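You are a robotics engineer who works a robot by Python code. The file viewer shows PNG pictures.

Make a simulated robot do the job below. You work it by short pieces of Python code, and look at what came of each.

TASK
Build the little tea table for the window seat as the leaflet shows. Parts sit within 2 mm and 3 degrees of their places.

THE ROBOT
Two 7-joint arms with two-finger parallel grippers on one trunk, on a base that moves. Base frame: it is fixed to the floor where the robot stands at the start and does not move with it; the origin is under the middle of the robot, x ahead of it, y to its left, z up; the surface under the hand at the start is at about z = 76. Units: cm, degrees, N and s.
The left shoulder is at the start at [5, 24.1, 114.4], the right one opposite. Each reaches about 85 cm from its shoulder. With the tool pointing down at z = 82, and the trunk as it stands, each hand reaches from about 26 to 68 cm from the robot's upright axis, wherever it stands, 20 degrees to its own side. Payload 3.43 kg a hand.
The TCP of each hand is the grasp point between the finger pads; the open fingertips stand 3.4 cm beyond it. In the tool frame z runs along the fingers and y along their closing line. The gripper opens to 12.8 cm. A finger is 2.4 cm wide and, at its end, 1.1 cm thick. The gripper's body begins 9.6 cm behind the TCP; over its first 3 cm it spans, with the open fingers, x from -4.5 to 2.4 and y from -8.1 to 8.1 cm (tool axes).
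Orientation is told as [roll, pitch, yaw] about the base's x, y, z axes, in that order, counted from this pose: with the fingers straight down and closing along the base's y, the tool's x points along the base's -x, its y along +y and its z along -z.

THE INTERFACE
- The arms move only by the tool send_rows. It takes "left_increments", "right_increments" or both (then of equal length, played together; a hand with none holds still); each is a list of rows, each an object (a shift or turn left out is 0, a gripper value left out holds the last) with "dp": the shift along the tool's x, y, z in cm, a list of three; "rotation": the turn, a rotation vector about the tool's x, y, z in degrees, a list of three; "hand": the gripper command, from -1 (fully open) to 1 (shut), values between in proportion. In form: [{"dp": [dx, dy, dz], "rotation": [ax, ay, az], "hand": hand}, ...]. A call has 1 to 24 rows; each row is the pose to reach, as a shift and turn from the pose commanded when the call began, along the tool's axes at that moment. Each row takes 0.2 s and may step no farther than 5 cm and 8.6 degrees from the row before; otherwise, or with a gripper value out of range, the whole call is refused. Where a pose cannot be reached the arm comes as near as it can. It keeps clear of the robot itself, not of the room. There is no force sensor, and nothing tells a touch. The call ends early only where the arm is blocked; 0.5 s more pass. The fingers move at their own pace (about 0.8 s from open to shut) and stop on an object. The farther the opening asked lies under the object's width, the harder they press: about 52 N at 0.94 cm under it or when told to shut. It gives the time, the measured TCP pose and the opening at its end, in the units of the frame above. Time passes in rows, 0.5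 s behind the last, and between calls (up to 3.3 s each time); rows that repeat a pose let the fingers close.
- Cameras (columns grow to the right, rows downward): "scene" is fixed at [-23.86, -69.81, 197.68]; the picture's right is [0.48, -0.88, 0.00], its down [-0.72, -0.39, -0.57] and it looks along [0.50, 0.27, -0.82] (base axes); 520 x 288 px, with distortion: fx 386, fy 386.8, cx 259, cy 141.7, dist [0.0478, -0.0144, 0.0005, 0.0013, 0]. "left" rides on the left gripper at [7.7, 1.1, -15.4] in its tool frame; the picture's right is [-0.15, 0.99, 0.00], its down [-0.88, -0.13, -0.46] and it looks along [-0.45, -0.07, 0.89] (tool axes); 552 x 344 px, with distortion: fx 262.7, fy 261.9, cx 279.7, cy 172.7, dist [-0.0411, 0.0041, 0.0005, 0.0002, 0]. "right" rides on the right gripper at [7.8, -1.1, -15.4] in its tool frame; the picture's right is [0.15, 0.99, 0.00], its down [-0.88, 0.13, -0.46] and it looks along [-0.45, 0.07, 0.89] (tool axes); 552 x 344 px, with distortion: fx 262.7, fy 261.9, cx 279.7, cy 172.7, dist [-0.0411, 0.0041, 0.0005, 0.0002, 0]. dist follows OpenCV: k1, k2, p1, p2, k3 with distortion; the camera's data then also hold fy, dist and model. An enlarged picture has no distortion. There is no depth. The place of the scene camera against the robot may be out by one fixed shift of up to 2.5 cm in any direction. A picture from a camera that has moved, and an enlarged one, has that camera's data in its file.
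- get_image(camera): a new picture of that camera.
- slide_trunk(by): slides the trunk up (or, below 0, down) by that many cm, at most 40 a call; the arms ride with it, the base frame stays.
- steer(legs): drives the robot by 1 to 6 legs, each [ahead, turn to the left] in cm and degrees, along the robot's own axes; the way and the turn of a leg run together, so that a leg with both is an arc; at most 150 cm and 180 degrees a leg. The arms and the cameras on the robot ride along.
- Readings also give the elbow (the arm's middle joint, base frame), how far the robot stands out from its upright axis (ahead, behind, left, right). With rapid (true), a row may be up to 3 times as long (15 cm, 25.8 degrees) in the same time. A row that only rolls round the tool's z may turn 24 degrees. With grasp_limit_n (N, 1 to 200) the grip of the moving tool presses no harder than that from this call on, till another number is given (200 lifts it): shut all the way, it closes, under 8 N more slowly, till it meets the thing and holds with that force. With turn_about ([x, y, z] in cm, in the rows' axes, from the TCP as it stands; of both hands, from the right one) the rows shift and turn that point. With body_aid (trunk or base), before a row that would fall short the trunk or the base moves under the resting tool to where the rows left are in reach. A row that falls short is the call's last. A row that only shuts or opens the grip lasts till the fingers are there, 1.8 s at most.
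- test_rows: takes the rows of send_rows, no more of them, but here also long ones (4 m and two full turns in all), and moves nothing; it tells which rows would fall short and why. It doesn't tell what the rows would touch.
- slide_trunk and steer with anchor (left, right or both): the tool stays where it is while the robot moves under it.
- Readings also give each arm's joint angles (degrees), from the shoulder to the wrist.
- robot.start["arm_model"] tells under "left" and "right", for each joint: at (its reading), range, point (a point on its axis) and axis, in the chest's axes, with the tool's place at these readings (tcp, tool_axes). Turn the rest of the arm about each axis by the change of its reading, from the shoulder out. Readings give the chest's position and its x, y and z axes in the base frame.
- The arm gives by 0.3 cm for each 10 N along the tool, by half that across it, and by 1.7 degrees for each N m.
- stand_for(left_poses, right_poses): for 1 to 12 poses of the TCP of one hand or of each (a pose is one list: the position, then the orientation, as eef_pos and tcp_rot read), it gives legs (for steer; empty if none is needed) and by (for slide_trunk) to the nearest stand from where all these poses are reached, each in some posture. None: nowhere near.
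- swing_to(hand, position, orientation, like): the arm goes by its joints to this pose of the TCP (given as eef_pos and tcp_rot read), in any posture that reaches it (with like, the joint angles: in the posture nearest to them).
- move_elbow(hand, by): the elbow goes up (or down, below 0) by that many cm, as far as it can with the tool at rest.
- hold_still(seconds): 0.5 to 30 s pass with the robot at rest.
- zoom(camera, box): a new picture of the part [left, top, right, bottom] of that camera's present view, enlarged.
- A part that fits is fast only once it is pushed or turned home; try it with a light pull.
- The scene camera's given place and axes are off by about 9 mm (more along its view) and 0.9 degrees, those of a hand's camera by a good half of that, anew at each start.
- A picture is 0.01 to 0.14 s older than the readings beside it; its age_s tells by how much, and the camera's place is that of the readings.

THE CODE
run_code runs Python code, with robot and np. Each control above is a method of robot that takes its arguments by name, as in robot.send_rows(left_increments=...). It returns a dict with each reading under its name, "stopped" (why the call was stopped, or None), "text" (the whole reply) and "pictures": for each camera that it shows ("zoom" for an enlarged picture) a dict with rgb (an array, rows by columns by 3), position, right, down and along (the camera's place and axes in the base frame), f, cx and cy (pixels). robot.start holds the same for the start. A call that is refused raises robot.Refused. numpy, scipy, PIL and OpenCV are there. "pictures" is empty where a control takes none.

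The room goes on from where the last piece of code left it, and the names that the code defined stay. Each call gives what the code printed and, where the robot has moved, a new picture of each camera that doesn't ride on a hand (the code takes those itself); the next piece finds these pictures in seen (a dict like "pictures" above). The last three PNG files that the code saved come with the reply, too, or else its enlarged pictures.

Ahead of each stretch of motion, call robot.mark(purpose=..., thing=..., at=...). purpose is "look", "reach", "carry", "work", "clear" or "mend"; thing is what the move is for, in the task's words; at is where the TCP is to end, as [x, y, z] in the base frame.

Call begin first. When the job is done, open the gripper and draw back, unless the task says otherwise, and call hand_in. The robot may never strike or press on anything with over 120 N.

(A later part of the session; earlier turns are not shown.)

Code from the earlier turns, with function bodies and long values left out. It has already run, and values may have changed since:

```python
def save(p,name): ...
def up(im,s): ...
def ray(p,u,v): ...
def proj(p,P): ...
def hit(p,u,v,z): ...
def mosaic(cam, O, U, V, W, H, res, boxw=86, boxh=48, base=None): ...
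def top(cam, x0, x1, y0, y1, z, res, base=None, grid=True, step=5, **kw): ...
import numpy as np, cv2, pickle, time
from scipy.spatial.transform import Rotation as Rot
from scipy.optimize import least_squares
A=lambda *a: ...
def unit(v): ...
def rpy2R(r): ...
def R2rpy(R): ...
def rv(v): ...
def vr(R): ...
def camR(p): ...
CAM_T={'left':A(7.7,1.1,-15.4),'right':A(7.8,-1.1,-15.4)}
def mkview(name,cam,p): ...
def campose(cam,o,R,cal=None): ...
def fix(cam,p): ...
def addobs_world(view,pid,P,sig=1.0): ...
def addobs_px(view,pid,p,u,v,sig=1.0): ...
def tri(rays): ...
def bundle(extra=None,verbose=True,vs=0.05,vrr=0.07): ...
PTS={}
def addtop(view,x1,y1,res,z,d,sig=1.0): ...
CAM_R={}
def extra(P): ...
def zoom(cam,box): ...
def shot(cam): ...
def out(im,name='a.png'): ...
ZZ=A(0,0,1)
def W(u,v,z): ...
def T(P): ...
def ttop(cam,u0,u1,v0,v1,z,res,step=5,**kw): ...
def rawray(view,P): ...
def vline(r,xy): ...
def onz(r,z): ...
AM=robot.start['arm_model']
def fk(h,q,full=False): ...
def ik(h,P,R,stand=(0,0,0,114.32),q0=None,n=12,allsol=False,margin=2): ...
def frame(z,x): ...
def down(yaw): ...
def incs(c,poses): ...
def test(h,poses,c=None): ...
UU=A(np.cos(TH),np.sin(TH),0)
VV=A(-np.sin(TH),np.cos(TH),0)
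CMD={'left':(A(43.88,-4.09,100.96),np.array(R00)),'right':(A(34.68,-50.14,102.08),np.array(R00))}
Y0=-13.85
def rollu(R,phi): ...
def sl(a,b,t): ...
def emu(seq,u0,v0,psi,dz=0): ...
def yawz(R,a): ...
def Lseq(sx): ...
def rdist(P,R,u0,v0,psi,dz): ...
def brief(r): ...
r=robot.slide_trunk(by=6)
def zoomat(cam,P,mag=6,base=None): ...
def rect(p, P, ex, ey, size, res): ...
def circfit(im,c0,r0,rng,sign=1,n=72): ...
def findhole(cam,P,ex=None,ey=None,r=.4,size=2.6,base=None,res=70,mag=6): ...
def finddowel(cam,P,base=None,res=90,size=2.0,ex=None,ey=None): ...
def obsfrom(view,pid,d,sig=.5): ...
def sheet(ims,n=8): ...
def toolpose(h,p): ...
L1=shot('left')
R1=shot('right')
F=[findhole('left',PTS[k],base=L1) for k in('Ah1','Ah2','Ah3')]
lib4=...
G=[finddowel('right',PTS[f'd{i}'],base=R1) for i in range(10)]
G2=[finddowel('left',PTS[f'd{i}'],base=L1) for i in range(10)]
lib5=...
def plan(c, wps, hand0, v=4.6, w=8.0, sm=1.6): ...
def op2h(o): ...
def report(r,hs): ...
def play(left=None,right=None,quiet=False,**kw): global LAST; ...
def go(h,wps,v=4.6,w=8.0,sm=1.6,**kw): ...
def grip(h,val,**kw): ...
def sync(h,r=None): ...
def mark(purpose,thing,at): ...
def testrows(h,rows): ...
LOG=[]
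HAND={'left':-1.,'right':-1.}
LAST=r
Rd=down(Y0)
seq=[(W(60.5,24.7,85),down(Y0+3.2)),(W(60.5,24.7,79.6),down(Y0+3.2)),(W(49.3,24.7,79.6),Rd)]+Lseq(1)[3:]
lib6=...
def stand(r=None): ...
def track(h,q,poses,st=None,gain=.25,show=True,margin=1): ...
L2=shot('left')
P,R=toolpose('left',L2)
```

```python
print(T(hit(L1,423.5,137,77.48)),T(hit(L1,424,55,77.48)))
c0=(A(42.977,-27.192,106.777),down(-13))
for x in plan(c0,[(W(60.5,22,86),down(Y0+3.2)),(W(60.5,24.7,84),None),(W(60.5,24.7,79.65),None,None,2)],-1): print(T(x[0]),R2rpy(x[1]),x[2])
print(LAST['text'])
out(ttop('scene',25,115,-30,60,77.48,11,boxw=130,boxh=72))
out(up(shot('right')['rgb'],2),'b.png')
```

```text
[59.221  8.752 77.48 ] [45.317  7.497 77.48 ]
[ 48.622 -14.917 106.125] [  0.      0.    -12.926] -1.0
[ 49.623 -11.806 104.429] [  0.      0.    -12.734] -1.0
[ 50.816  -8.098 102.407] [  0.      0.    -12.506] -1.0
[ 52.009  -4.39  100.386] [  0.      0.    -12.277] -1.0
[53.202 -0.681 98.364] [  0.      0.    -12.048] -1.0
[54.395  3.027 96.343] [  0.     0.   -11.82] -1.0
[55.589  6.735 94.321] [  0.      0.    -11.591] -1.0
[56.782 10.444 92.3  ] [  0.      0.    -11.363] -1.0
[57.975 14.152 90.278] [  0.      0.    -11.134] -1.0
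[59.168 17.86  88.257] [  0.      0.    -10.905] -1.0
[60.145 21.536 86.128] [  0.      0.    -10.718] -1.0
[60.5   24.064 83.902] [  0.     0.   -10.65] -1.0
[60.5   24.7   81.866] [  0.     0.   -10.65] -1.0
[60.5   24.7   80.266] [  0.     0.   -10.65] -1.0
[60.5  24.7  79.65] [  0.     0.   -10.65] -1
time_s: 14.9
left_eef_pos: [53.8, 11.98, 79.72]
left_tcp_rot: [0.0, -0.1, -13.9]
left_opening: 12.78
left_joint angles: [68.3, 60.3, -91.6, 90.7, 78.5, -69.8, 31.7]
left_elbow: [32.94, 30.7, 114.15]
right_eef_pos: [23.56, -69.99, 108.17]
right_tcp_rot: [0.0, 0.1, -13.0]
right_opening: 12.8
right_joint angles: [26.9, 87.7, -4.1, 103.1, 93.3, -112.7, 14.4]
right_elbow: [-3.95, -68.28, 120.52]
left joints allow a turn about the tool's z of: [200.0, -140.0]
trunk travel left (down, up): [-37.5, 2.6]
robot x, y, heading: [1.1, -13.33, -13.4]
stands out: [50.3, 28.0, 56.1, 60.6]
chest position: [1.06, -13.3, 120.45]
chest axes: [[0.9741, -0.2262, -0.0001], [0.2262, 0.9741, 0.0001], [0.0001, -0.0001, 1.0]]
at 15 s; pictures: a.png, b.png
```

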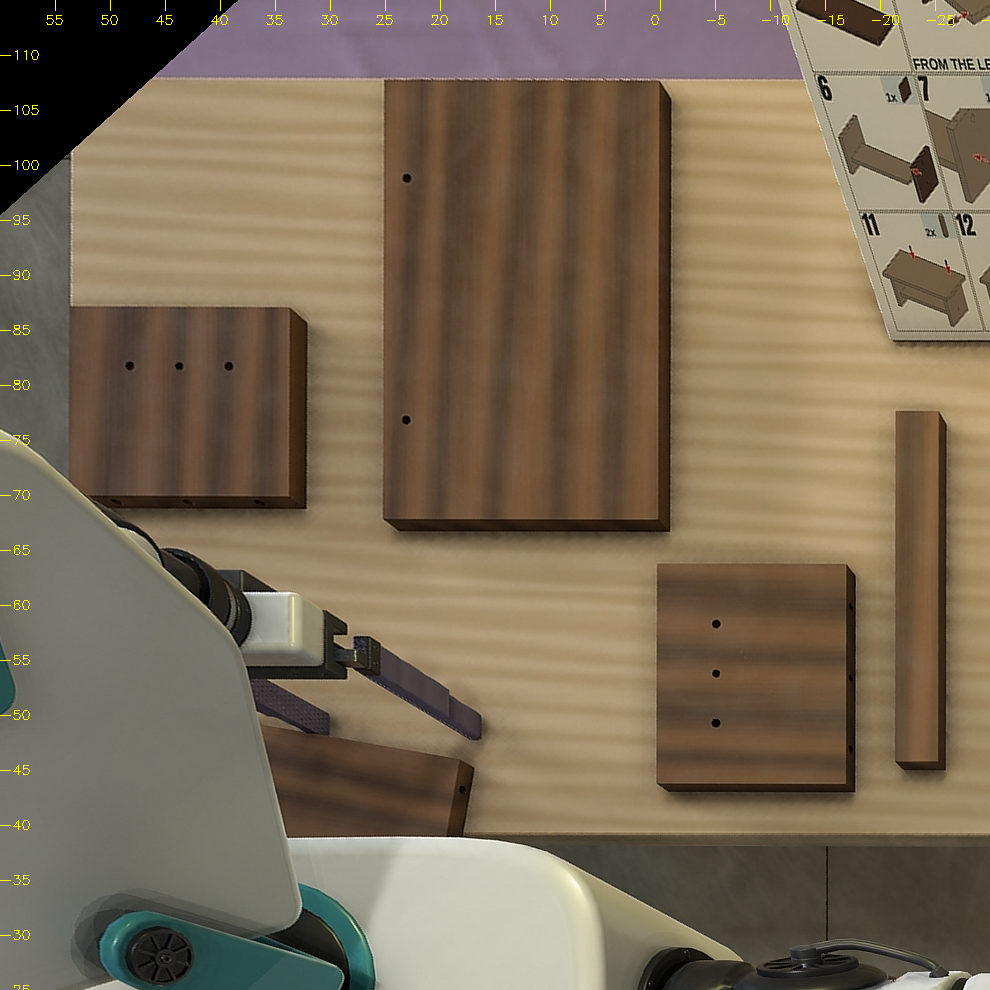

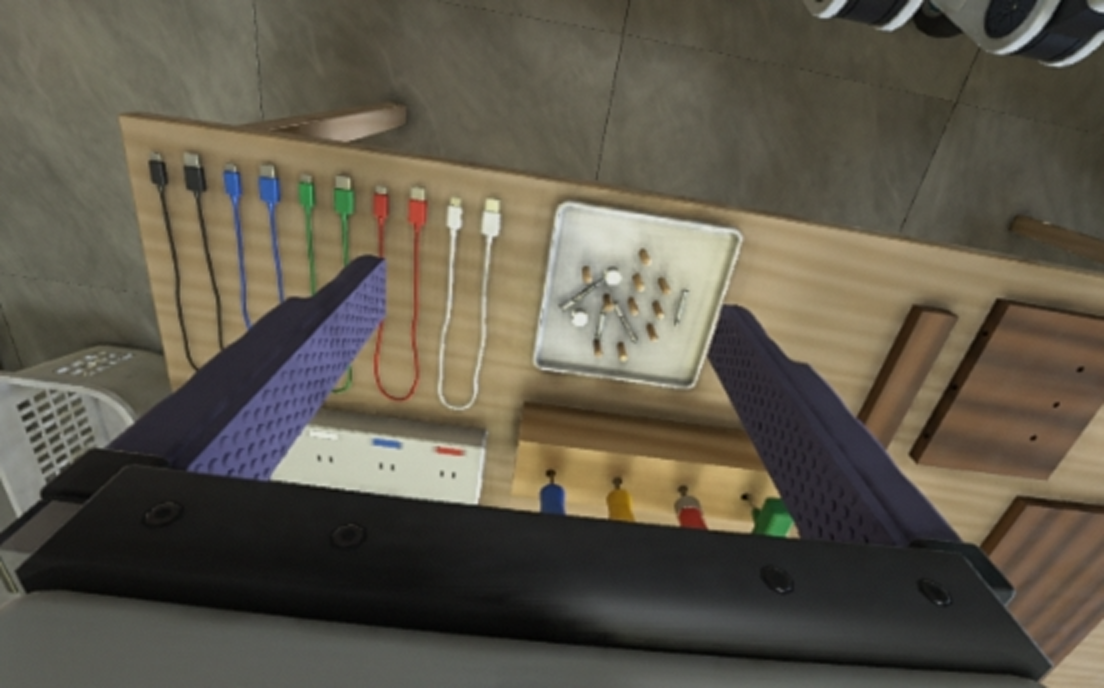

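```python
lib7=r'''
def boxpts(lo,hi,s=.6):
    g=[np.linspace(a,b,max(2,int((b-a)/s)+1)) for a,b in zip(lo,hi)]; X=np.stack(np.meshgrid(*g,indexing='ij'),-1).reshape(-1,3)
    return X[((X==A(lo))|(X==A(hi))).any(1)]
def handpts(h,o):
    L=[]
    for s in(1,-1):
        for lo,hi in(([-1.2,o/2,-1],[1.2,o/2+1.15,3.4]),([-1.2,o/2,-9.6],[1.2,o/2+1.7,-1])):
            L.append(boxpts(lo,hi,.4)*A(1,s,1))
    L.append(boxpts([-4.5,-8.1,-12.6],[2.4,8.1,-9.6],1.2)); L.append(boxpts([-4.5,-7.5,-18],[3,7.5,-12.6],1.5)); L.append(boxpts([-4.5,-4.5,-29],[4.5,4.5,-18],2))
    c=CAM_T[h]; L.append(boxpts(c+A(-2.5,-2.8,-4),c+A(2.5,2.8,1),1.2))
    return np.vstack(L)
RT=np.array([UU,VV,ZZ]).T
def tbox(u0,u1,v0,v1,z0,z1): return (W((u0+u1)/2,(v0+v1)/2,(z0+z1)/2),RT,A(u1-u0,v1-v0,z1-z0)/2)
def bdist(X,b):
    q=abs((X-b[0])@b[1])-b[2]; return np.linalg.norm(np.maximum(q,0),axis=1)+np.minimum(q.max(1),0)
def clear(h,rows,boxes,held=None,hand=True,minop=0):
    res={}; prev=None
    for i,x in enumerate(rows):
        o=max(minop,(1-x[2])*6.4); X=handpts(h,o) if hand else np.zeros((0,3))
        if held is not None: X=np.vstack([X,held])
        for P,R in ([(x[0],x[1])] if prev is None else [((x[0]+prev[0])/2,sl(prev[1],x[1],.5)),(x[0],x[1])]):
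            Y=X@R.T+P
            for k,b in boxes.items():
                d=bdist(Y,b).min()
                if k not in res or d<res[k][0]: res[k]=(round(float(d),2),i)
        prev=x
    return {k:v for k,v in res.items() if v[0]<8}
ZT=75.75
ENV={'table':tbox(39.85,109,-104,54.6,ZT-3,ZT),'rack':tbox(62.3,70.3,-62.5,-34.3,ZT,82.6),'drivers':tbox(64.6,68.2,-61,-43.3,82,95.9),'Tkey':tbox(62,71,-39.3,-37,82,89.2),
 'leaflet':tbox(84,103,-64,-19.5,ZT,104),'tray':tbox(41.3,58.5,-62.5,-45,ZT,77),'rail':tbox(45.8,77.8,-25.3,-21.3,ZT,77.5),'top':tbox(67.8,107.8,0.1,25.2,ZT,77.5),'sideB':tbox(69.9,87.2,33.7,53.7,ZT,77.5),'sideA':tbox(43.8,63.8,-16.95,.3,ZT,77.5)}
'''
open('lib7.py','w').write(lib7); exec(lib7)
a=np.degrees(np.arctan2(50.33-45.8,44.5-18.05)); print(a)
eW=rv([0,0,-a])@UU; eL=rv([0,0,-a])@VV   # shelf width / length directions
Cs=W(45.8,18.05,76.62)+15.73*eL-6.98*eW; print(T(Cs))
SH=(Cs,np.array([eW,eL,ZZ]).T,A(6.98,15.73,.87))
Rp=frame(eW,eL); Pp=Cs-3*eL+(-6.98+5.15-3.4)*eW; print(T(Pp))
Rd=CMD['left'][1]
wps=[(W(49.8,24.7,81),None,None,2),(W(49.5,25.5,85),sl(Rd,Rp,.08),-.8),(W(40,30,87),sl(Rd,Rp,.45),op2h(7)),(W(30.5,33.3,83),sl(Rd,Rp,.8),op2h(5.5)),(Pp-6.8*eW+ZZ*1.5,sl(Rd,Rp,.95)),(Pp-6.5*eW,Rp)]
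rows=plan(CMD['left'],wps,-1); print(len(rows),clear('left',rows[2:],dict(ENV,shelf=SH)),testrows('left',rows))
print(clear('left',[(Pp,Rp,op2h(5.5))],dict(ENV,shelf=SH)))
```

```text
9.718559665590499
[41.576 34.733 76.62 ]
[35.914 32.658 76.62 ]
18 {'table': (4.74, 0), 'shelf': (0.91, 12)} every row is in reach
{'table': (0.38, 0), 'shelf': (1.88, 0)}
at 15 s; pictures: scene
```

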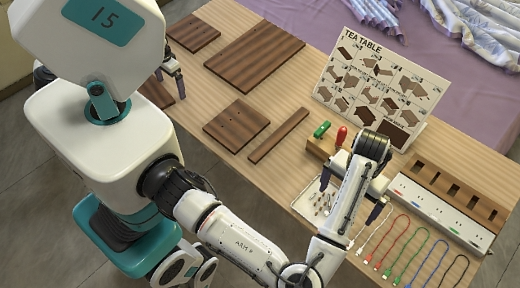

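```python
wps=[(W(49.8,24.7,81),None,None,2),(W(49.5,25.5,86),sl(Rd,Rp,.08),-.8),(W(40,30,88.5),sl(Rd,Rp,.45),op2h(7)),(W(29,33.6,86),sl(Rd,Rp,.8),op2h(5.5)),(Pp-8.2*eW+ZZ*2.5,sl(Rd,Rp,.97)),(Pp-7.5*eW,Rp)]
rows=plan(CMD['left'],wps,-1); print(len(rows),clear('left',rows[2:],dict(ENV,shelf=SH)),testrows('left',rows))
mark('reach','shelf board',Pp)
play(left=rows)
L3=shot('left'); P,R=toolpose('left',L3); print(T(P-CMD['left'][0]),T(vr(R@CMD['left'][1].T)))
out(up(L3['rgb'],2),'b.png')
```

```text
18 {'table': (5.69, 0), 'shelf': (2.72, 14)} every row is in reach
left T [28.46 33.94 76.76] err(uvz) [-0.06  0.02  0.14] rot [-0.  -0.2 -0. ] open 5.59 q [13, 65, -116, 73, -91, -101, 82]
[0.061 0.05  0.063] [-0.096 -0.273  0.015]
at 19 s; pictures: scene, b.png
```

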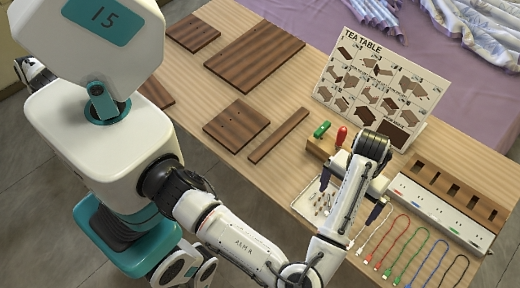

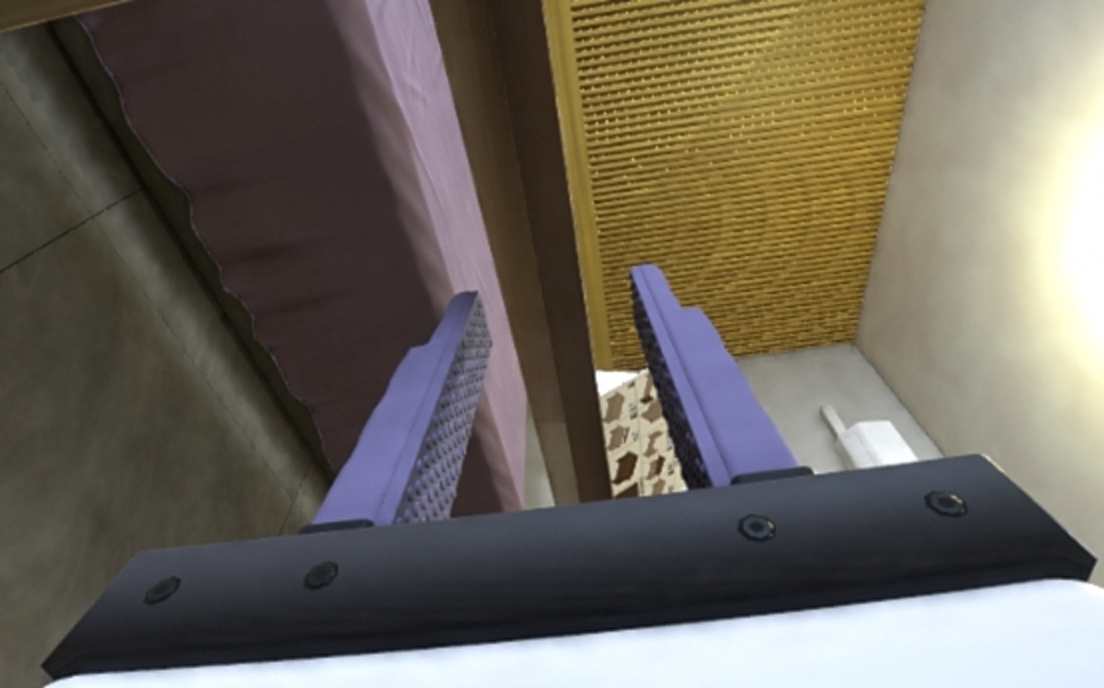

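```python
lib8=r'''
def overlay(p,boxes=(),pts=(),s=2,segs=()):
    im=up(p['rgb'],s).copy(); f=lambda X:((proj(p,X)+.5)*s-.5)
    segs=list(segs)
    for c,R,hf in boxes:
        for ax in range(3):
            o=[i for i in range(3) if i!=ax]
            for a in(1,-1):
                for b in(1,-1):
                    m=c+R[:,o[0]]*hf[o[0]]*a+R[:,o[1]]*hf[o[1]]*b; segs.append((m-R[:,ax]*hf[ax],m+R[:,ax]*hf[ax]))
    for a,b in segs:
        X=np.linspace(a,b,25); X=X[(X-p['position'])@p['along']>3]
        if len(X)>1: cv2.polylines(im,[(np.clip(f(X),-5000,5000)*16).astype(np.int32)],False,(0,255,0),1,cv2.LINE_AA,4)
    for X in pts:
        u,v=f(X)[0]; cv2.drawMarker(im,(int(round(u)),int(round(v))),(255,0,0),cv2.MARKER_CROSS,12,1)
    return im
'''
open('lib8.py','w').write(lib8); exec(lib8)
out(overlay(L3,[SH],s=1.5),'b.png')
go('left',[(Pp-ZZ*.08,None,op2h(4),2.5)])
r=grip('left',1)
out(overlay(shot('left'),[SH],s=1.5),'c.png')
```

```text
left T [35.93 32.59 76.62] err(uvz) [ 0.02 -0.07  0.08] rot [-0.1 -0.3 -0. ] open 4.38 q [21, 65, -113, 75, -91, -90, 82]
left T [35.89 32.52 76.88] err(uvz) [-0.02 -0.14  0.34] rot [-0.1 -0.5 -0. ] open 1.78 q [21, 66, -113, 76, -91, -90, 82]
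at 21 s; pictures: scene, b.png, c.png
```

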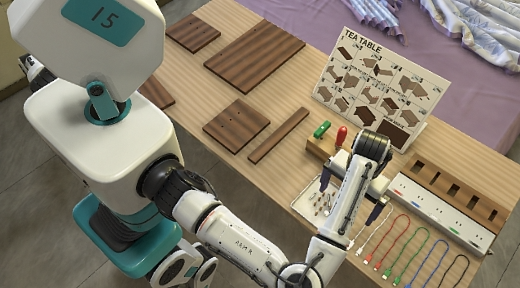

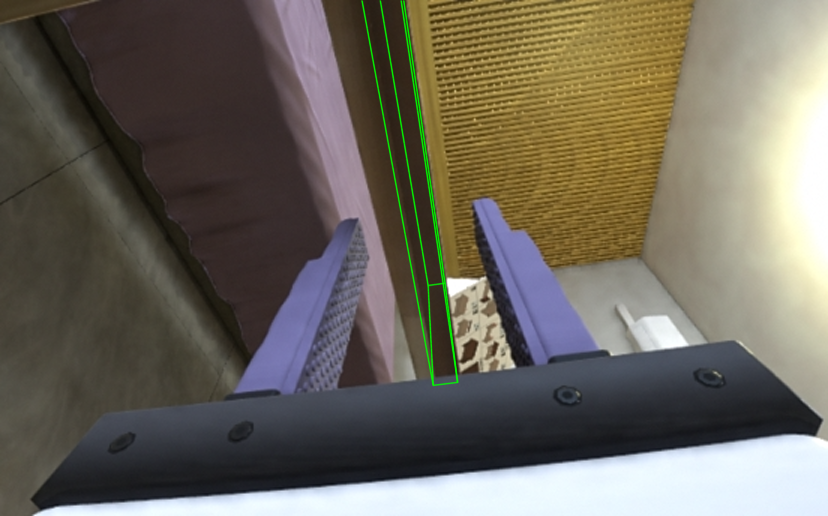

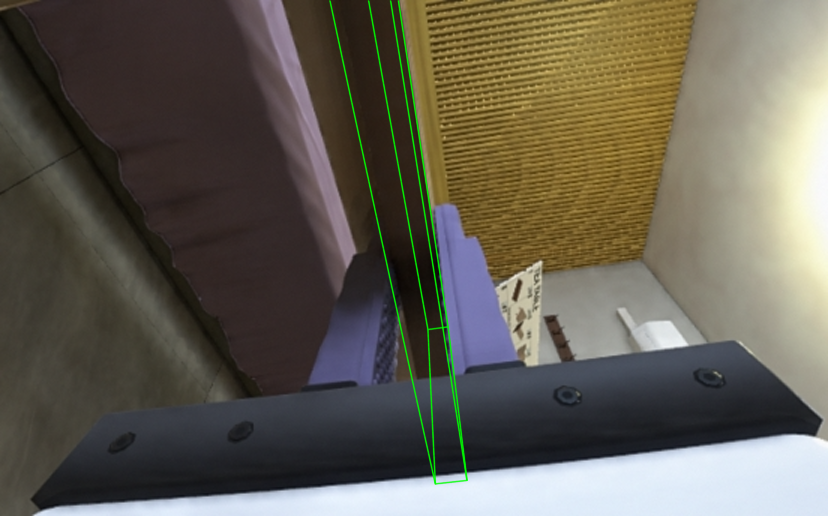

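```python
GL=(Rp.T@(Cs-Pp)); GL[1]=0; print(GL)
m=ttop('right',42,58,-63,-45,76.3,70,step=1,boxw=92,boxh=57)
for i in range(10):
    t=T(PTS[f'd{i}']); print(i,t); c=(int((-45-t[1])*70),int((58-t[0])*70)); cv2.circle(m,c,28,(0,255,0),1); cv2.putText(m,str(i),c,0,.7,(255,0,0),2)
for k in('c0','c1'):
    t=T(PTS[k]); print(k,t); c=(int((-45-t[1])*70),int((58-t[0])*70)); cv2.circle(m,c,52,(0,255,0),1)
out(m)
```

```text
[3.   0.   5.23]
0 [ 54.675 -53.301  78.956]
1 [ 54.666 -55.735  78.957]
2 [ 52.246 -50.871  78.957]
3 [ 49.811 -50.869  78.957]
4 [ 49.809 -53.306  78.956]
5 [ 49.802 -55.738  78.954]
6 [ 47.376 -50.858  78.958]
7 [ 47.371 -53.295  78.957]
8 [ 44.936 -53.289  78.956]
9 [ 47.366 -58.165  78.954]
c0 [ 52.104 -57.965  77.118]
c1 [ 47.399 -55.614  77.2  ]
at 21 s; pictures: a.png
```

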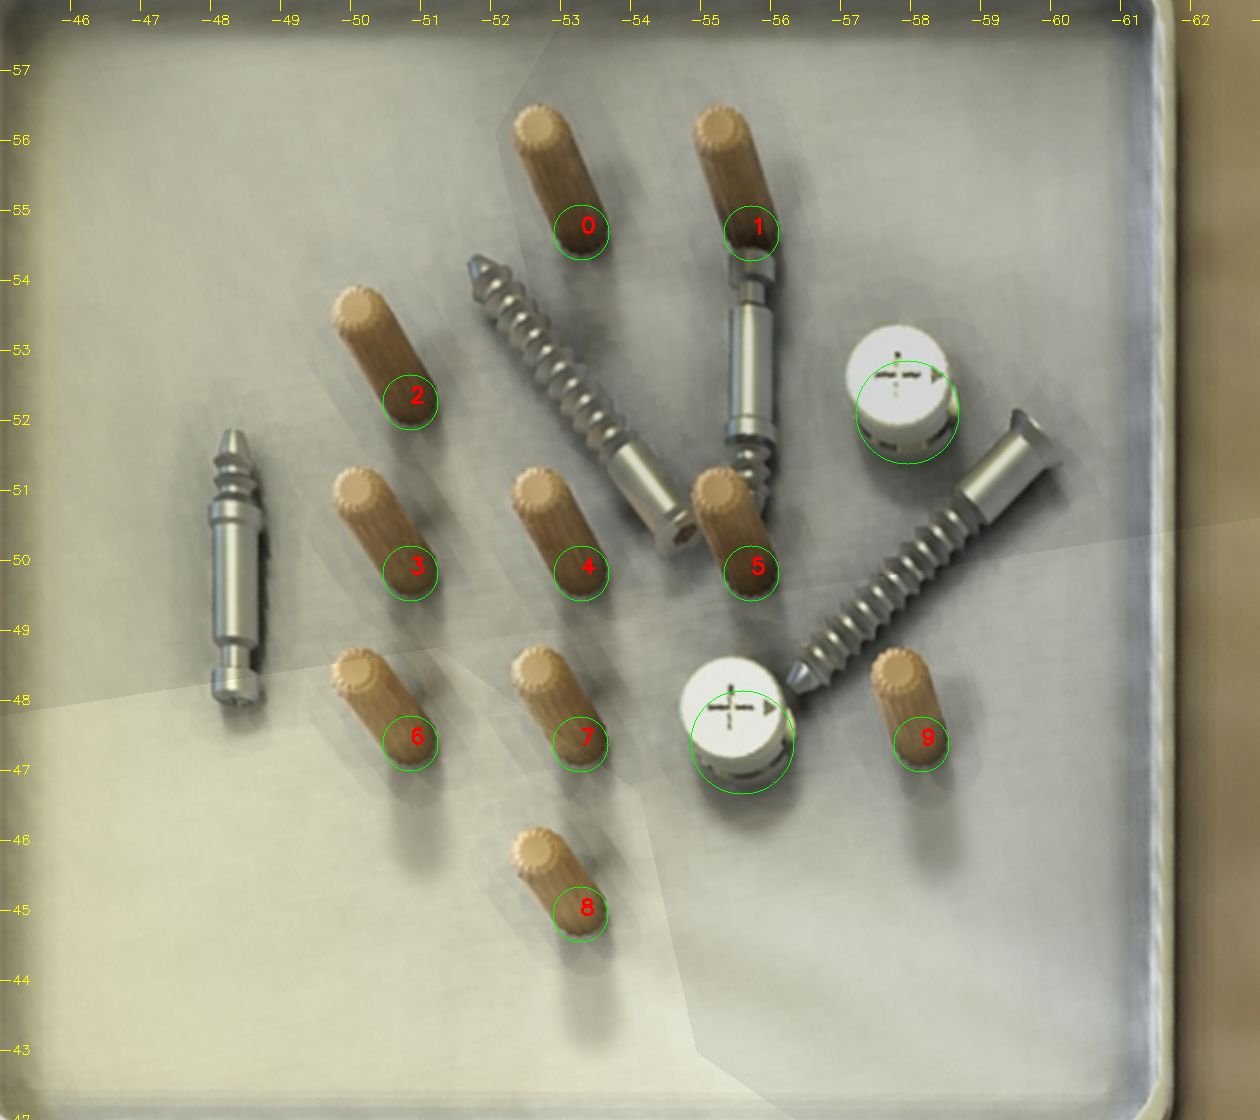

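```python
ZT=75.98
for k in ENV:
    c,R,hf=ENV[k]; ENV[k]=(c+ZZ*.23,R,hf)
shelfpts=boxpts(GL-A(15.73,.9,6.98),GL+A(15.73,.9,6.98),1.0)
R0p=frame(UU,VV); Rst=yawz(rollu(R0p,-90),-10)
print(T(Rst[:,0]))
Cst=W(52,-9,ZT+1.8+15.73); Pst=Cst-Rst@GL; print(T(Pst))
c=CMD['left']
wl=[(c[0]+ZZ*3,None,None,2),(W(41,26,89),yawz(rollu(R0p,-15),-10)),(W(45,8,98),yawz(rollu(R0p,-60),-10)),(Pst+ZZ*3,Rst),(Pst+ZZ*.6,None,None,1.5)]
rl=plan(c,wl,1,v=4,w=6.5); print(len(rl),clear('left',rl[2:],ENV,shelfpts),testrows('left',rl))
Pd=PTS['d2']+ZZ*(3.4+2.5)
wr=[(Pd+ZZ*6,down(Y0),op2h(2.2)),(Pd,None,None,2.5)]
rr=plan(CMD['right'],wr,-1); print(len(rr),clear('right',rr,ENV),testrows('right',rr))
Rs3=rollu(R0p,90)
print(test('left',[(x[0],x[1]) for x in rl[3::4]]+[(Pst,Rst),(Pst+ZZ*4,Rst),(W(48,-6,100),yawz(rollu(R0p,-45),-8)),(W(48,-5,99),yawz(rollu(R0p,0),-5)),(W(48.5,-5,97),yawz(rollu(R0p,45),-2)),(W(48.6,-5,90.5),Rs3)]))
```

```text
[ 0.  0. -1.]
[46.849 -8.092 96.51 ]
20 {'table': (2.4, 17), 'sideA': (0.65, 17)} every row is in reach
9 {'table': (5.48, 8), 'drivers': (7.85, 7), 'tray': (4.23, 8)} every row is in reach
every row is in reach
at 21 s; pictures: scene
```

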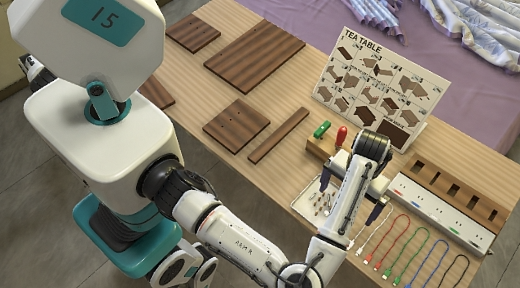

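```python
mark('carry','shelf board',Pst)
rr2=[(CMD['right'][0],CMD['right'][1],-1)]*(len(rl)-len(rr)-3)+rr
play(left=rl,right=rr2)
R2=shot('right'); P,R=toolpose('right',R2); print(T(P-CMD['right'][0]),T(vr(R@CMD['right'][1].T)))
P,R=toolpose('left',shot('left')); print(T(P-CMD['left'][0]),T(vr(R@CMD['left'][1].T)))
out(overlay(R2,pts=[PTS[f'd{i}'] for i in range(10)],s=2),'b.png')
def heldbox(h,G,hf): P,R=CMD[h]; return (P+R@G,R,A(hf))
out(overlay(zoom('scene',[150,20,320,150]),[heldbox('left',GL,[15.73,.9,6.98])],s=2),'c.png')
G=[finddowel('right',PTS[f'd{i}'],base=R2) for i in range(10)]
for i,d in enumerate(G): print(i,T(d['P']-PTS[f'd{i}']),round(d['r'],3),round(d['e'],2))
out(sheet([d['im'] for d in G],10))
```

```text
left T [46.89 -8.27 97.23] err(uvz) [ 0.04 -0.17  0.12] rot [-0.1  0.1 -0. ] open 1.78 q [35, 31, -93, 126, -56, -84, 88]
right T [ 52.24 -50.94  85.02] err(uvz) [-0.   -0.07  0.16] rot [-0.2  0.1  0.2] open 2.21 q [41, 53, -41, 88, 63, -96, 22]
[ 0.136 -0.131  0.208] [-0.191  0.015 -0.073]
[0.081 0.029 0.052] [-0.006  0.071  0.05 ]
0 [-0.636 -0.315  0.   ] 0.23 1.28
1 [ 0.065 -0.289  0.   ] 0.212 0.48
2 [ 0.028 -0.227  0.   ] 0.211 0.36
3 [-0.001 -0.218  0.   ] 0.211 0.34
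4 [-0.004 -0.245  0.   ] 0.212 0.36
5 [-0.002 -0.276  0.   ] 0.211 0.32
6 [-0.028 -0.225  0.   ] 0.212 0.31
7 [-0.028 -0.251  0.   ] 0.211 0.32
8 [-0.053 -0.249  0.   ] 0.21 0.47
9 [-0.03  -0.304  0.   ] 0.21 0.29
at 26 s; pictures: scene, b.png, c.png, a.png
```

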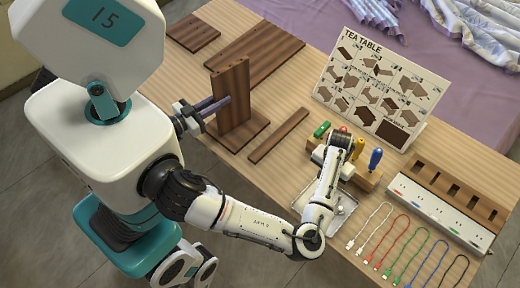

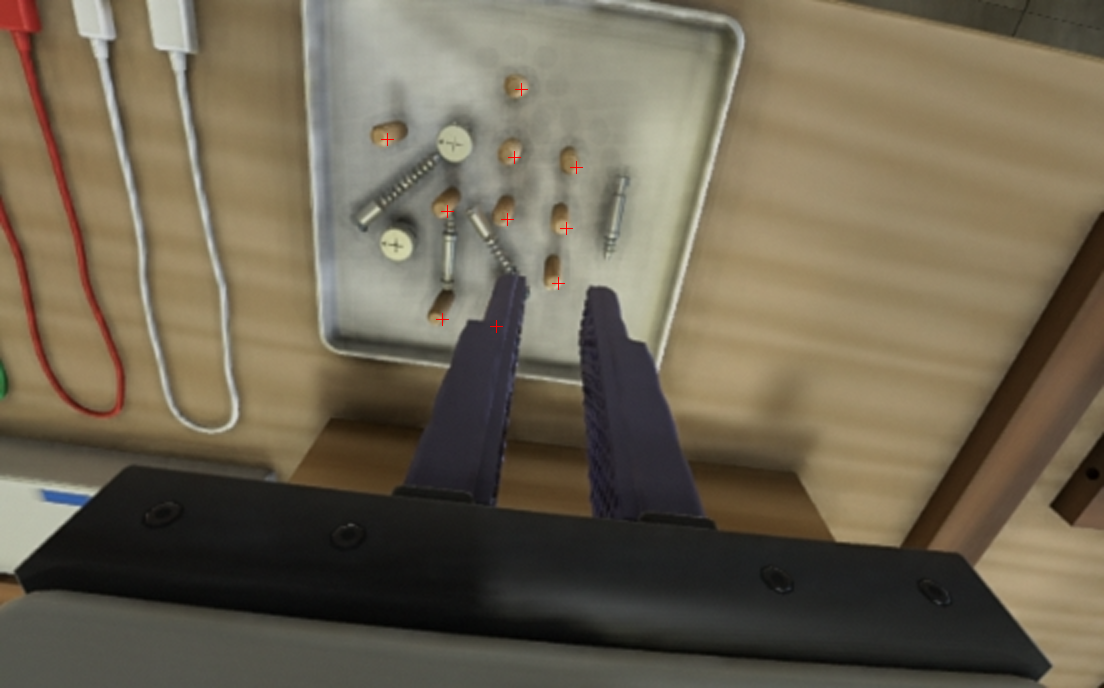

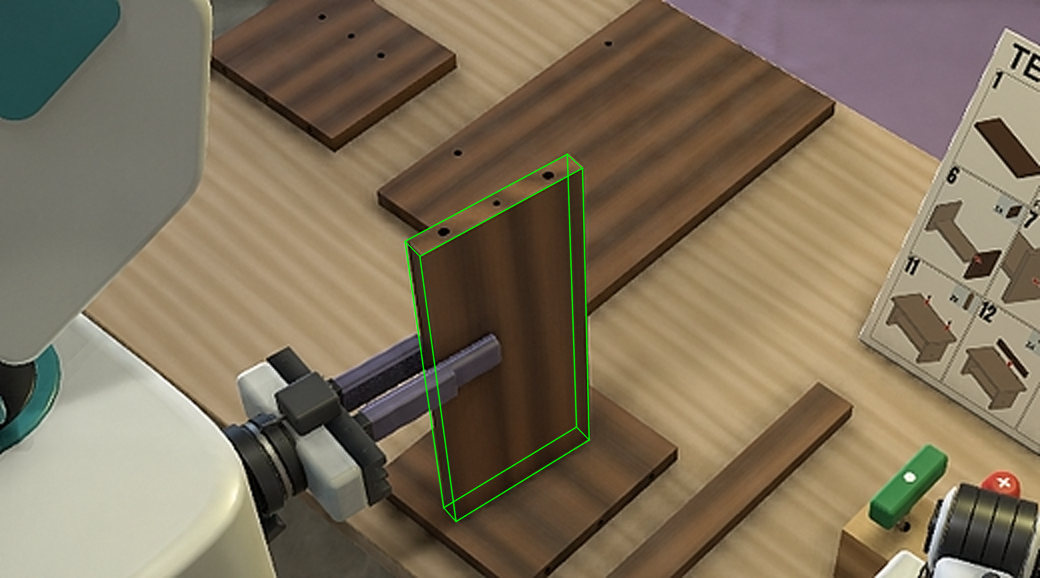

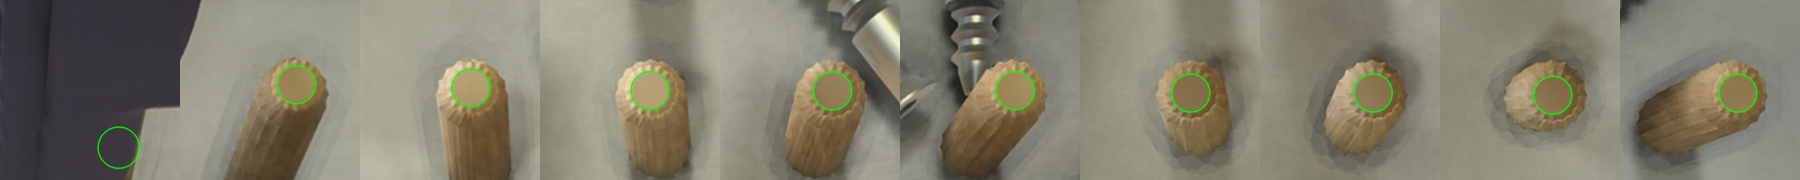

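```python
mkview('R2','right',R2['raw'])
for i,d in enumerate(G):
    if i: obsfrom('R2',f'd{i}',d,.4)
def extra2(P):
    return extra(P)+[(P['Snr'][2]-77.78)/.08,(P['Snr'][2]-P['Snrb'][2]-1.8)/.03]
print(bundle(extra2,vs=.08,vrr=.1))
for k in['Snr','Snrb','Snl','Sfr','Ah1','Ah2','Ah3','Anl','Anr','Afl','d8','d0','d2','c0']: print(k,T(PTS[k]))
lib9=r'''
def cmdpic(h,p,pose=None):
    # the picture placed by the commanded (or given) pose instead of the noisy reading
    P,R=pose or CMD[h]; raw=dict(p.get('raw',p)); Rc=R@CAM_R[h]
    raw['position']=P+R@CAM_T[h]; raw['right'],raw['down'],raw['along']=Rc.T; return fix(h,raw)
USECMD={'left':False,'right':False,'scene':False}
def zoom(cam,box):
    z=robot.zoom(camera=cam,box=[float(b) for b in box])['pictures']['zoom']; return cmdpic(cam,z) if USECMD[cam] else fix(cam,z)
def shot(cam):
    z=robot.get_image(camera=cam)['pictures'][cam]; return cmdpic(cam,z) if USECMD[cam] else fix(cam,z)
def meas(h,r=None):
    r=r or LAST; P,R=toolpose(h,robot.get_image(camera=h)['pictures'][h]); return (P+A(r[h+'_eef_pos']))/2,sl(R,rpy2R(r[h+'_tcp_rot']),.5)
def dev(h):
    P,R=meas(h); d=T(P-CMD[h][0]); print(h,'dev',np.round(d,2),np.round(T(vr(R@CMD[h][1].T)),2)); return d
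def sync(h): CMD[h]=meas(h)
'''
open('lib9.py','w').write(lib9); exec(lib9)
go('left',[(Pst-ZZ*.25,None,None,.6)],sm=.8); dev('left')
```

```text
scene [-0.34   1.81   0.707 -0.044  0.524  0.241] +- [0.396 0.342 0.186 0.143 0.166 0.077]
left [ 0.11  -0.142  0.236  0.203 -0.048  0.441] +- [0.052 0.056 0.04  0.151 0.129 0.084]
right [ 0.173 -0.196  0.16  -0.046  0.029  0.271] +- [0.048 0.057 0.043 0.151 0.115 0.091]
rms 0.42713809169334066 worst [(('R1', 'd1'), np.float64(-2.0)), (('R0', 'fR2'), np.float64(1.8)), (('R0', 'fR1'), np.float64(-1.6)), (('R0', 'fR2'), np.float64(-1.5)), (('L0', 'fL2'), np.float64(1.4))]
{'L0': array([-0.029, -0.041,  0.015,  0.02 , -0.024,  0.071]), 'R0': array([ 0.009,  0.015,  0.106, -0.037, -0.062,  0.054]), 'L1': array([ 0.016,  0.008,  0.094, -0.022, -0.011, -0.05 ]), 'R1': array([-0.045, -0.018,  0.047,  0.022,  0.061, -0.102]), 'R2': array([ 0.057,  0.167, -0.08 ,  0.002,  0.084,  0.026])}
Snr [45.503  8.017 77.666]
Snrb [45.509  8.021 75.894]
Snl [43.787 39.205 77.652]
Sfr [59.386  8.825 77.654]
Ah1 [49.269 -5.22  77.654]
Ah2 [53.757 -5.223 77.652]
Ah3 [58.248 -5.229 77.65 ]
Anl [43.79   0.188 77.647]
Anr [ 43.779 -16.992  77.646]
Afl [63.711  0.09  77.652]
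d8 [ 44.883 -53.306  79.14 ]
d0 [ 54.608 -53.322  79.141]
d2 [ 52.185 -50.895  79.141]
c0 [ 52.043 -57.981  77.296]
left T [46.91 -8.17 96.47] err(uvz) [ 0.06 -0.08  0.21] rot [-0.1 -0.   0.1] open 1.78 q [35, 31, -94, 124, -57, -84, 89]
left dev [ 0.14 -0.03  0.13] [-0.03 -0.01  0.13]
at 27 s; pictures: scene
```

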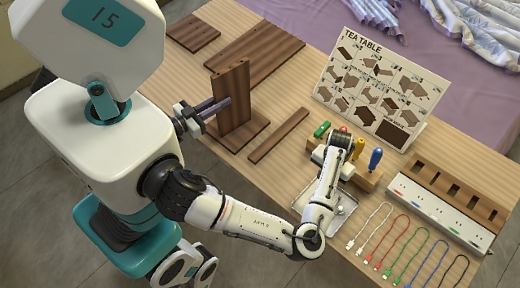

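```python
USECMD['right']=True
def seen_dowels(ids,show=True):
    b=shot('right'); D={i:finddowel('right',PTS[f'd{i}'],base=b) for i in ids}; ok=[i for i in ids if abs(D[i]['r']-.21)<.012 and D[i]['e']<.6]
    def res(x):
        return np.concatenate([np.cross(PTS[f'd{i}']+x-D[i]['ray'][0],D[i]['ray'][1]) for i in ok]+[[x[2]*.03]])
    s=least_squares(res,np.zeros(3)); print('ok',ok,'shift',T(s.x),'res',abs(s.fun).max().round(3))
    if show: out(sheet([D[i]['im'] for i in ids],10))
    return s.x
sh=seen_dowels(range(1,10),False)
Ptop=PTS['d2']+sh; print(T(Ptop))
mark('reach','dowel',Ptop+ZZ*2.45)
go('right',[(Ptop+ZZ*4.3,None,op2h(1.8),2),(Ptop+ZZ*(3.4-.95),None,None,1.2)],sm=1.2)
out(up(zoomat('right',Ptop,4)['rgb'],1.5),'b.png')
r=grip('right',1)
out(up(zoomat('right',Ptop,4)['rgb'],1.5),'c.png')
```

```text
ok [1, 2, 3, 4, 5, 6, 7, 8, 9] shift [-0.134 -0.064 -0.132] res 0.004
[ 52.052 -50.959  79.009]
right T [ 52.08 -51.03  81.6 ] err(uvz) [ 0.03 -0.07  0.14] rot [-0.2  0.1  0.2] open 1.82 q [38, 52, -42, 86, 61, -91, 21]
right T [ 52.04 -51.08  81.57] err(uvz) [-0.01 -0.12  0.11] rot [-0.2  0.1  0.2] open 0.61 q [38, 52, -42, 86, 61, -91, 21]
at 29 s; pictures: scene, b.png, c.png
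```

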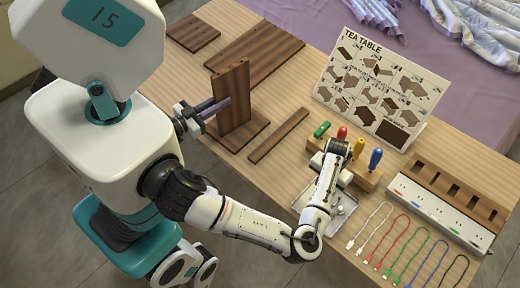

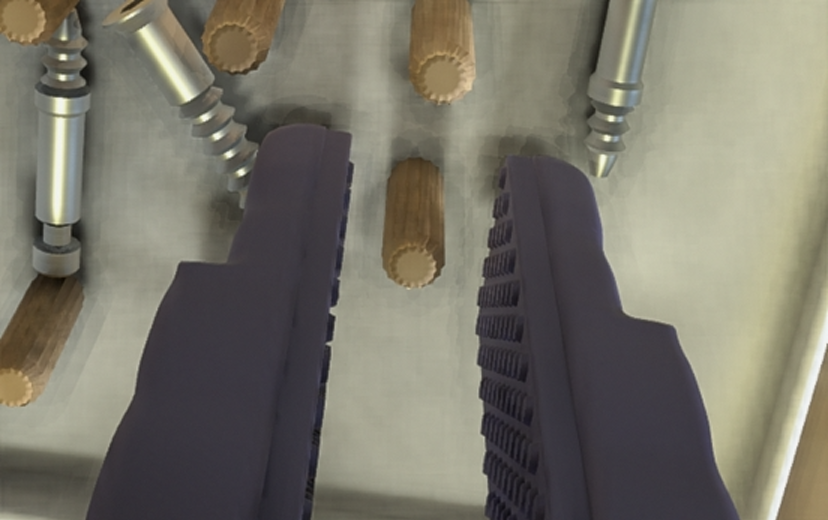

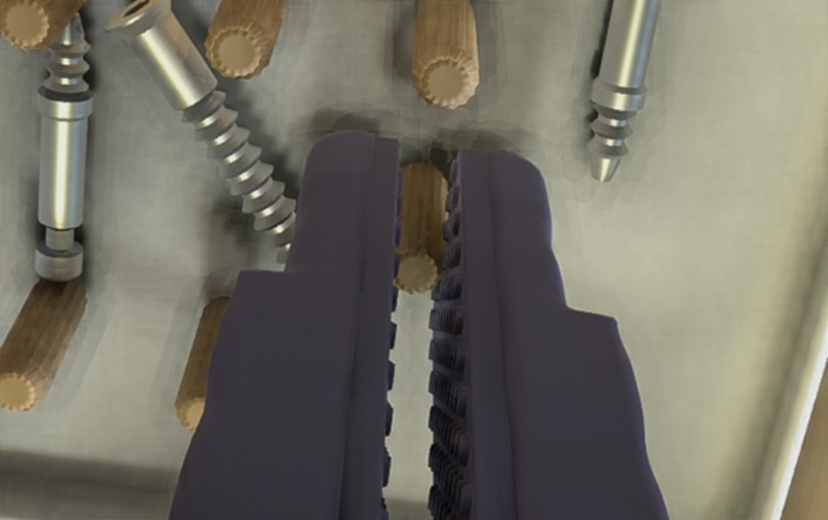

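```python
def intool(h,P): return CMD[h][1].T@(A(P)-CMD[h][0])
def held_dowel(zt=2.45):
    P,R=CMD['right']; d=finddowel('right',P+R@A(0,0,zt),ex=R[:,1],ey=-R[:,0],size=1.6); g=intool('right',d['P']); print('dowel top in tool',g,round(d['r'],3),round(d['e'],2)); return g,d
g,d=held_dowel()
ZS=77.75+31.3
ew=Rst[:,2]; Ctop=CMD['left'][0]+Rst@GL; Ctop[2]=ZS
Hs=[findhole('scene',Ctop+ew*k,r=rr_,size=2.0) for k,rr_ in((-4.5,.39),(0,.25),(4.5,.39))]
for x in Hs: print(T(x['P']),x['r'],x['e'])
Hfar=Hs[2]['P']; Rd=down(Y0+10)
DT=A(0,0,5.45)
c=CMD['right']; Ph=Hfar+ZZ*(5.45+1.8)
wr=[(c[0]+ZZ*4,None,None,2.5),(W(52,-44,98),None),(W(54,-22,117),down(Y0+8)),(Ph+ZZ*1.5,Rd),(Ph,None,None,1.5)]
rr=plan(c,wr,1); dowelpts=boxpts([-.4,-.4,2.45],[.4,.4,5.45],.4)
print(len(rr),clear('right',rr[2:],dict(ENV,shelf=heldbox('left',GL,[15.65,.9,6.98])),dowelpts),testrows('right',rr))
mark('carry','dowel',Hfar+ZZ*3.45)
play(right=rr); dev('right')
b=shot('right')
Hr=[findhole('right',x['P'],r=rr_,size=2.0,base=b) for x,rr_ in zip(Hs,(.39,.25,.39))]
for x in Hr: print(T(x['P']),x['r'],x['e'])
g2,d2=held_dowel()
out(sheet([d['im'],d2['im']]+[x['im'] for x in Hs+Hr]),'b.png')
out(up(zoomat('right',Hfar,2.5)['rgb'],1.8))
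```

```text
dowel top in tool [-0.188  0.048  2.45 ] 0.257 0.76
[ 47.739  -8.223 109.05 ] 0.397614925482866 0.4481598747593232
[ 52.162  -8.992 109.05 ] 0.2510780521763036 0.28051519353762266
[ 56.621  -9.749 109.05 ] 0.4047974798763421 0.41107936741966
17 {'table': (6.07, 0), 'tray': (4.82, 0), 'shelf': (1.94, 14)} every row is in reach
right T [ 56.75  -9.82 116.39] err(uvz) [ 0.13 -0.07  0.09] rot [ 0.  -0.2 -0.1] open 0.6 q [112, -4, -88, 48, 106, -104, 45]
right dev [ 0.11 -0.09  0.03] [-0.02 -0.21 -0.16]
[ 47.701  -8.168 109.05 ] 0.4040291352958751 0.22782426126000743
[ 52.1    -8.921 109.05 ] 0.25355016795820134 0.23305779041334773
[ 56.502  -9.683 109.05 ] 0.40195216234366976 0.18008473814887793
dowel top in tool [-0.195  0.004  2.45 ] 0.249 0.49
at 33 s; pictures: scene, b.png, a.png
```

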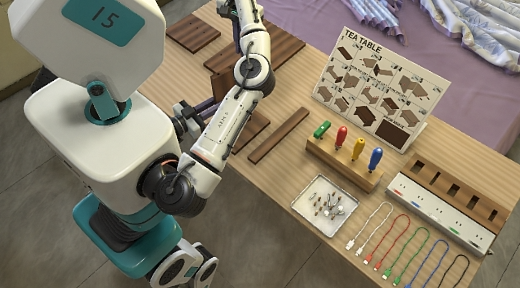

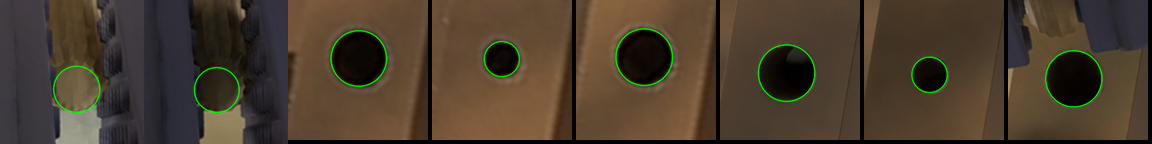

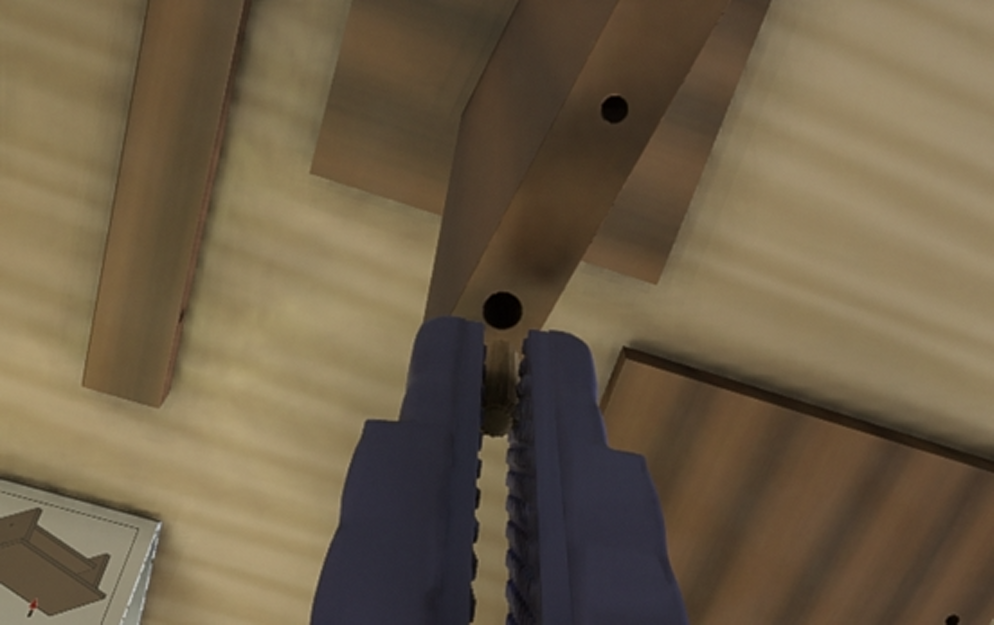

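```python
def toolview(h,z,size=1.8,res=220,c=(0,0),circ=(),cam=None,gain=1.0,tick=.2):
    P,R=CMD[h]; X=P+R@A(c[0],c[1],z); p=zoomat(cam or h,X); im,f=rect(p,X,R[:,1],-R[:,0],size,res); im=np.clip(im.astype(float)*gain,0,255).astype(np.uint8); n=im.shape[0]
    for k in np.arange(-round(size/2/tick),round(size/2/tick)+1)*tick:
        q=int(n/2+k*res); cv2.line(im,(q,0),(q,6),(255,255,0),1); cv2.line(im,(0,q),(6,q),(255,255,0),1)
    for (x,y,r_) in circ: cv2.circle(im,(int((n/2+(y-c[1])*res)*16),int((n/2-(x-c[0])*res)*16)),int(r_*res*16),(0,255,0),1,cv2.LINE_AA,4)
    return im
out(np.hstack([toolview('right',2.45,circ=[(-.12,0,.21)],gain=3.5),toolview('right',2.7,circ=[(-.12,0,.4)],gain=3.5),toolview('right',5.2,circ=[(-.12,0,.4)],gain=2.5)]))
```

```text
at 33 s; pictures: a.png
```

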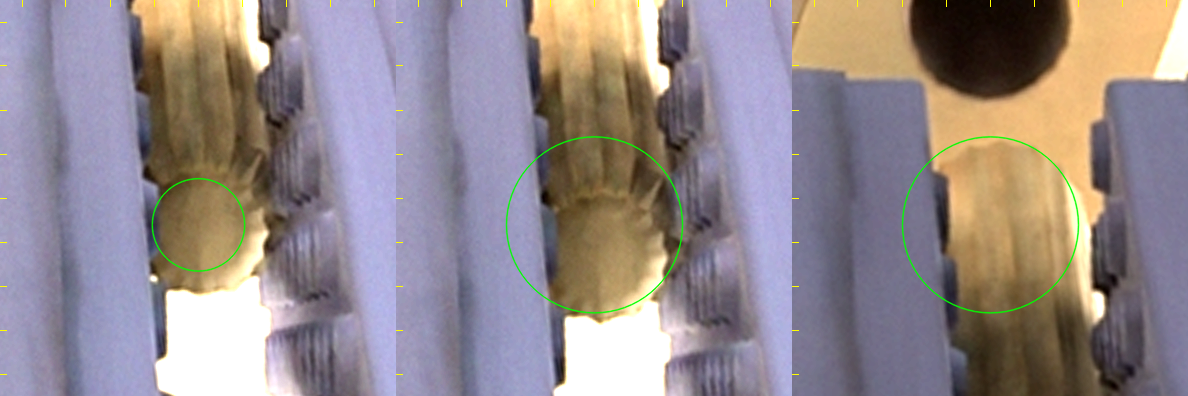

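```python
o,dd=Hr[2]['ray']; Hh=onz((o,dd),108.95); print(T(Hh))
R=CMD['right'][1]; tip=A(-.13,.03,5.45); Pe=Hh-R@tip
mark('work','dowel',Pe-ZZ*1.9)
go('right',[(Pe+ZZ*.5,None,None,1.0),(Pe-ZZ*1.0,None,None,.45)],sm=1); dev('right'); dev('left')
out(np.hstack([toolview('right',2.45,size=3,res=130,circ=[(-.13,0,.21)],gain=3),toolview('right',4.45,size=3,res=130,circ=[(-.13,0.03,.4)],gain=2)]))
```

```text
[ 56.535  -9.673 108.95 ]
right T [ 56.48  -9.85 113.77] err(uvz) [ 0.07 -0.12  0.37] rot [-0.1 -0.4 -0.5] open 0.6 q [110, -2, -91, 52, 106, -101, 47]
right dev [ 0.12 -0.11  0.33] [-0.12 -0.39 -0.46]
left dev [ 0.14 -0.03  0.13] [-0.01  0.04  0.15]
at 34 s; pictures: scene, a.png
```

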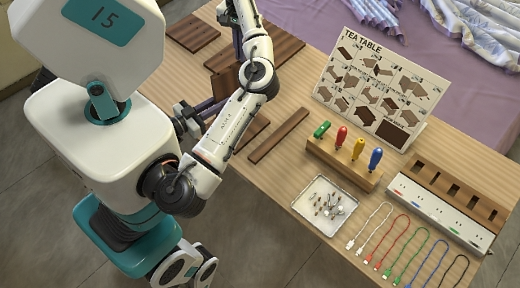

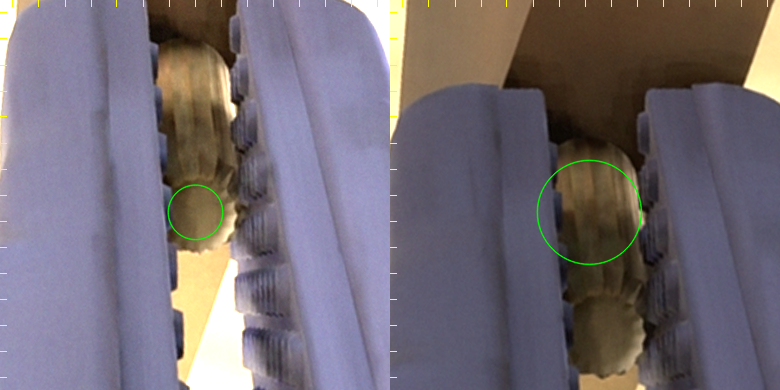

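```python
go('right',[(Pe-ZZ*2.4,None,None,.45)],sm=1); d=dev('right'); dev('left'); print('depth',2.4-(d[2]-.05))
out(np.hstack([toolview('right',2.45,size=3,res=130,circ=[(-.13,0,.21)],gain=3),toolview('right',3.6,size=3,res=130,circ=[(-.13,0.03,.4)],gain=2)]))
```

```text
right T [ 56.41  -9.76 113.14] err(uvz) [-0.01 -0.04  1.14] rot [ 0.1 -0.9 -0.5] open 0.6 q [109, -1, -90, 54, 106, -100, 48]
right dev [ 0.18 -0.1   1.17] [ 0.05 -0.95 -0.47]
left dev [ 0.16 -0.03  0.15] [-0.09  0.06  0.28]
depth 1.2822465294420453
at 35 s; pictures: scene, a.png
```

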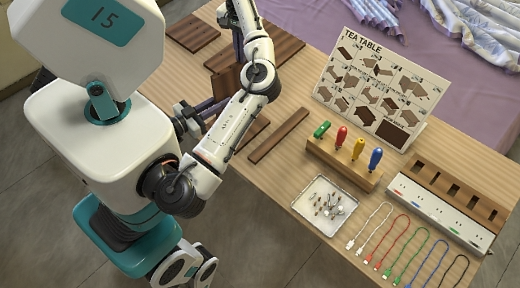

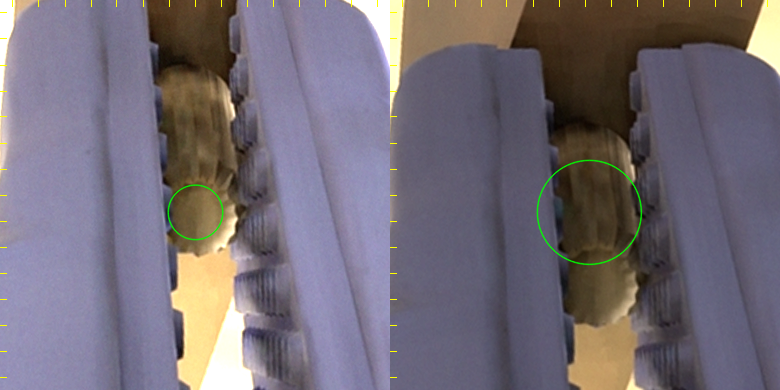

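```python
go('right',[(Pe-ZZ*3.3,None,None,.45)],sm=1); d=dev('right'); print('depth',3.3-(d[2]-.05))
out(np.hstack([toolview('right',2.45,size=3,res=130,circ=[(-.13,0,.21)],gain=3),toolview('right',3.6,size=3,res=130,circ=[(-.13,0.03,.4)],gain=2)]))
```

```text
right T [ 56.59  -9.85 112.56] err(uvz) [ 0.18 -0.12  1.46] rot [ 0.2 -1.1 -0.2] open 0.61 q [109, -1, -90, 55, 105, -99, 48]
right dev [ 0.18 -0.13  1.43] [ 0.24 -1.06 -0.27]
depth 1.924702079287192
at 36 s; pictures: scene, a.png
```

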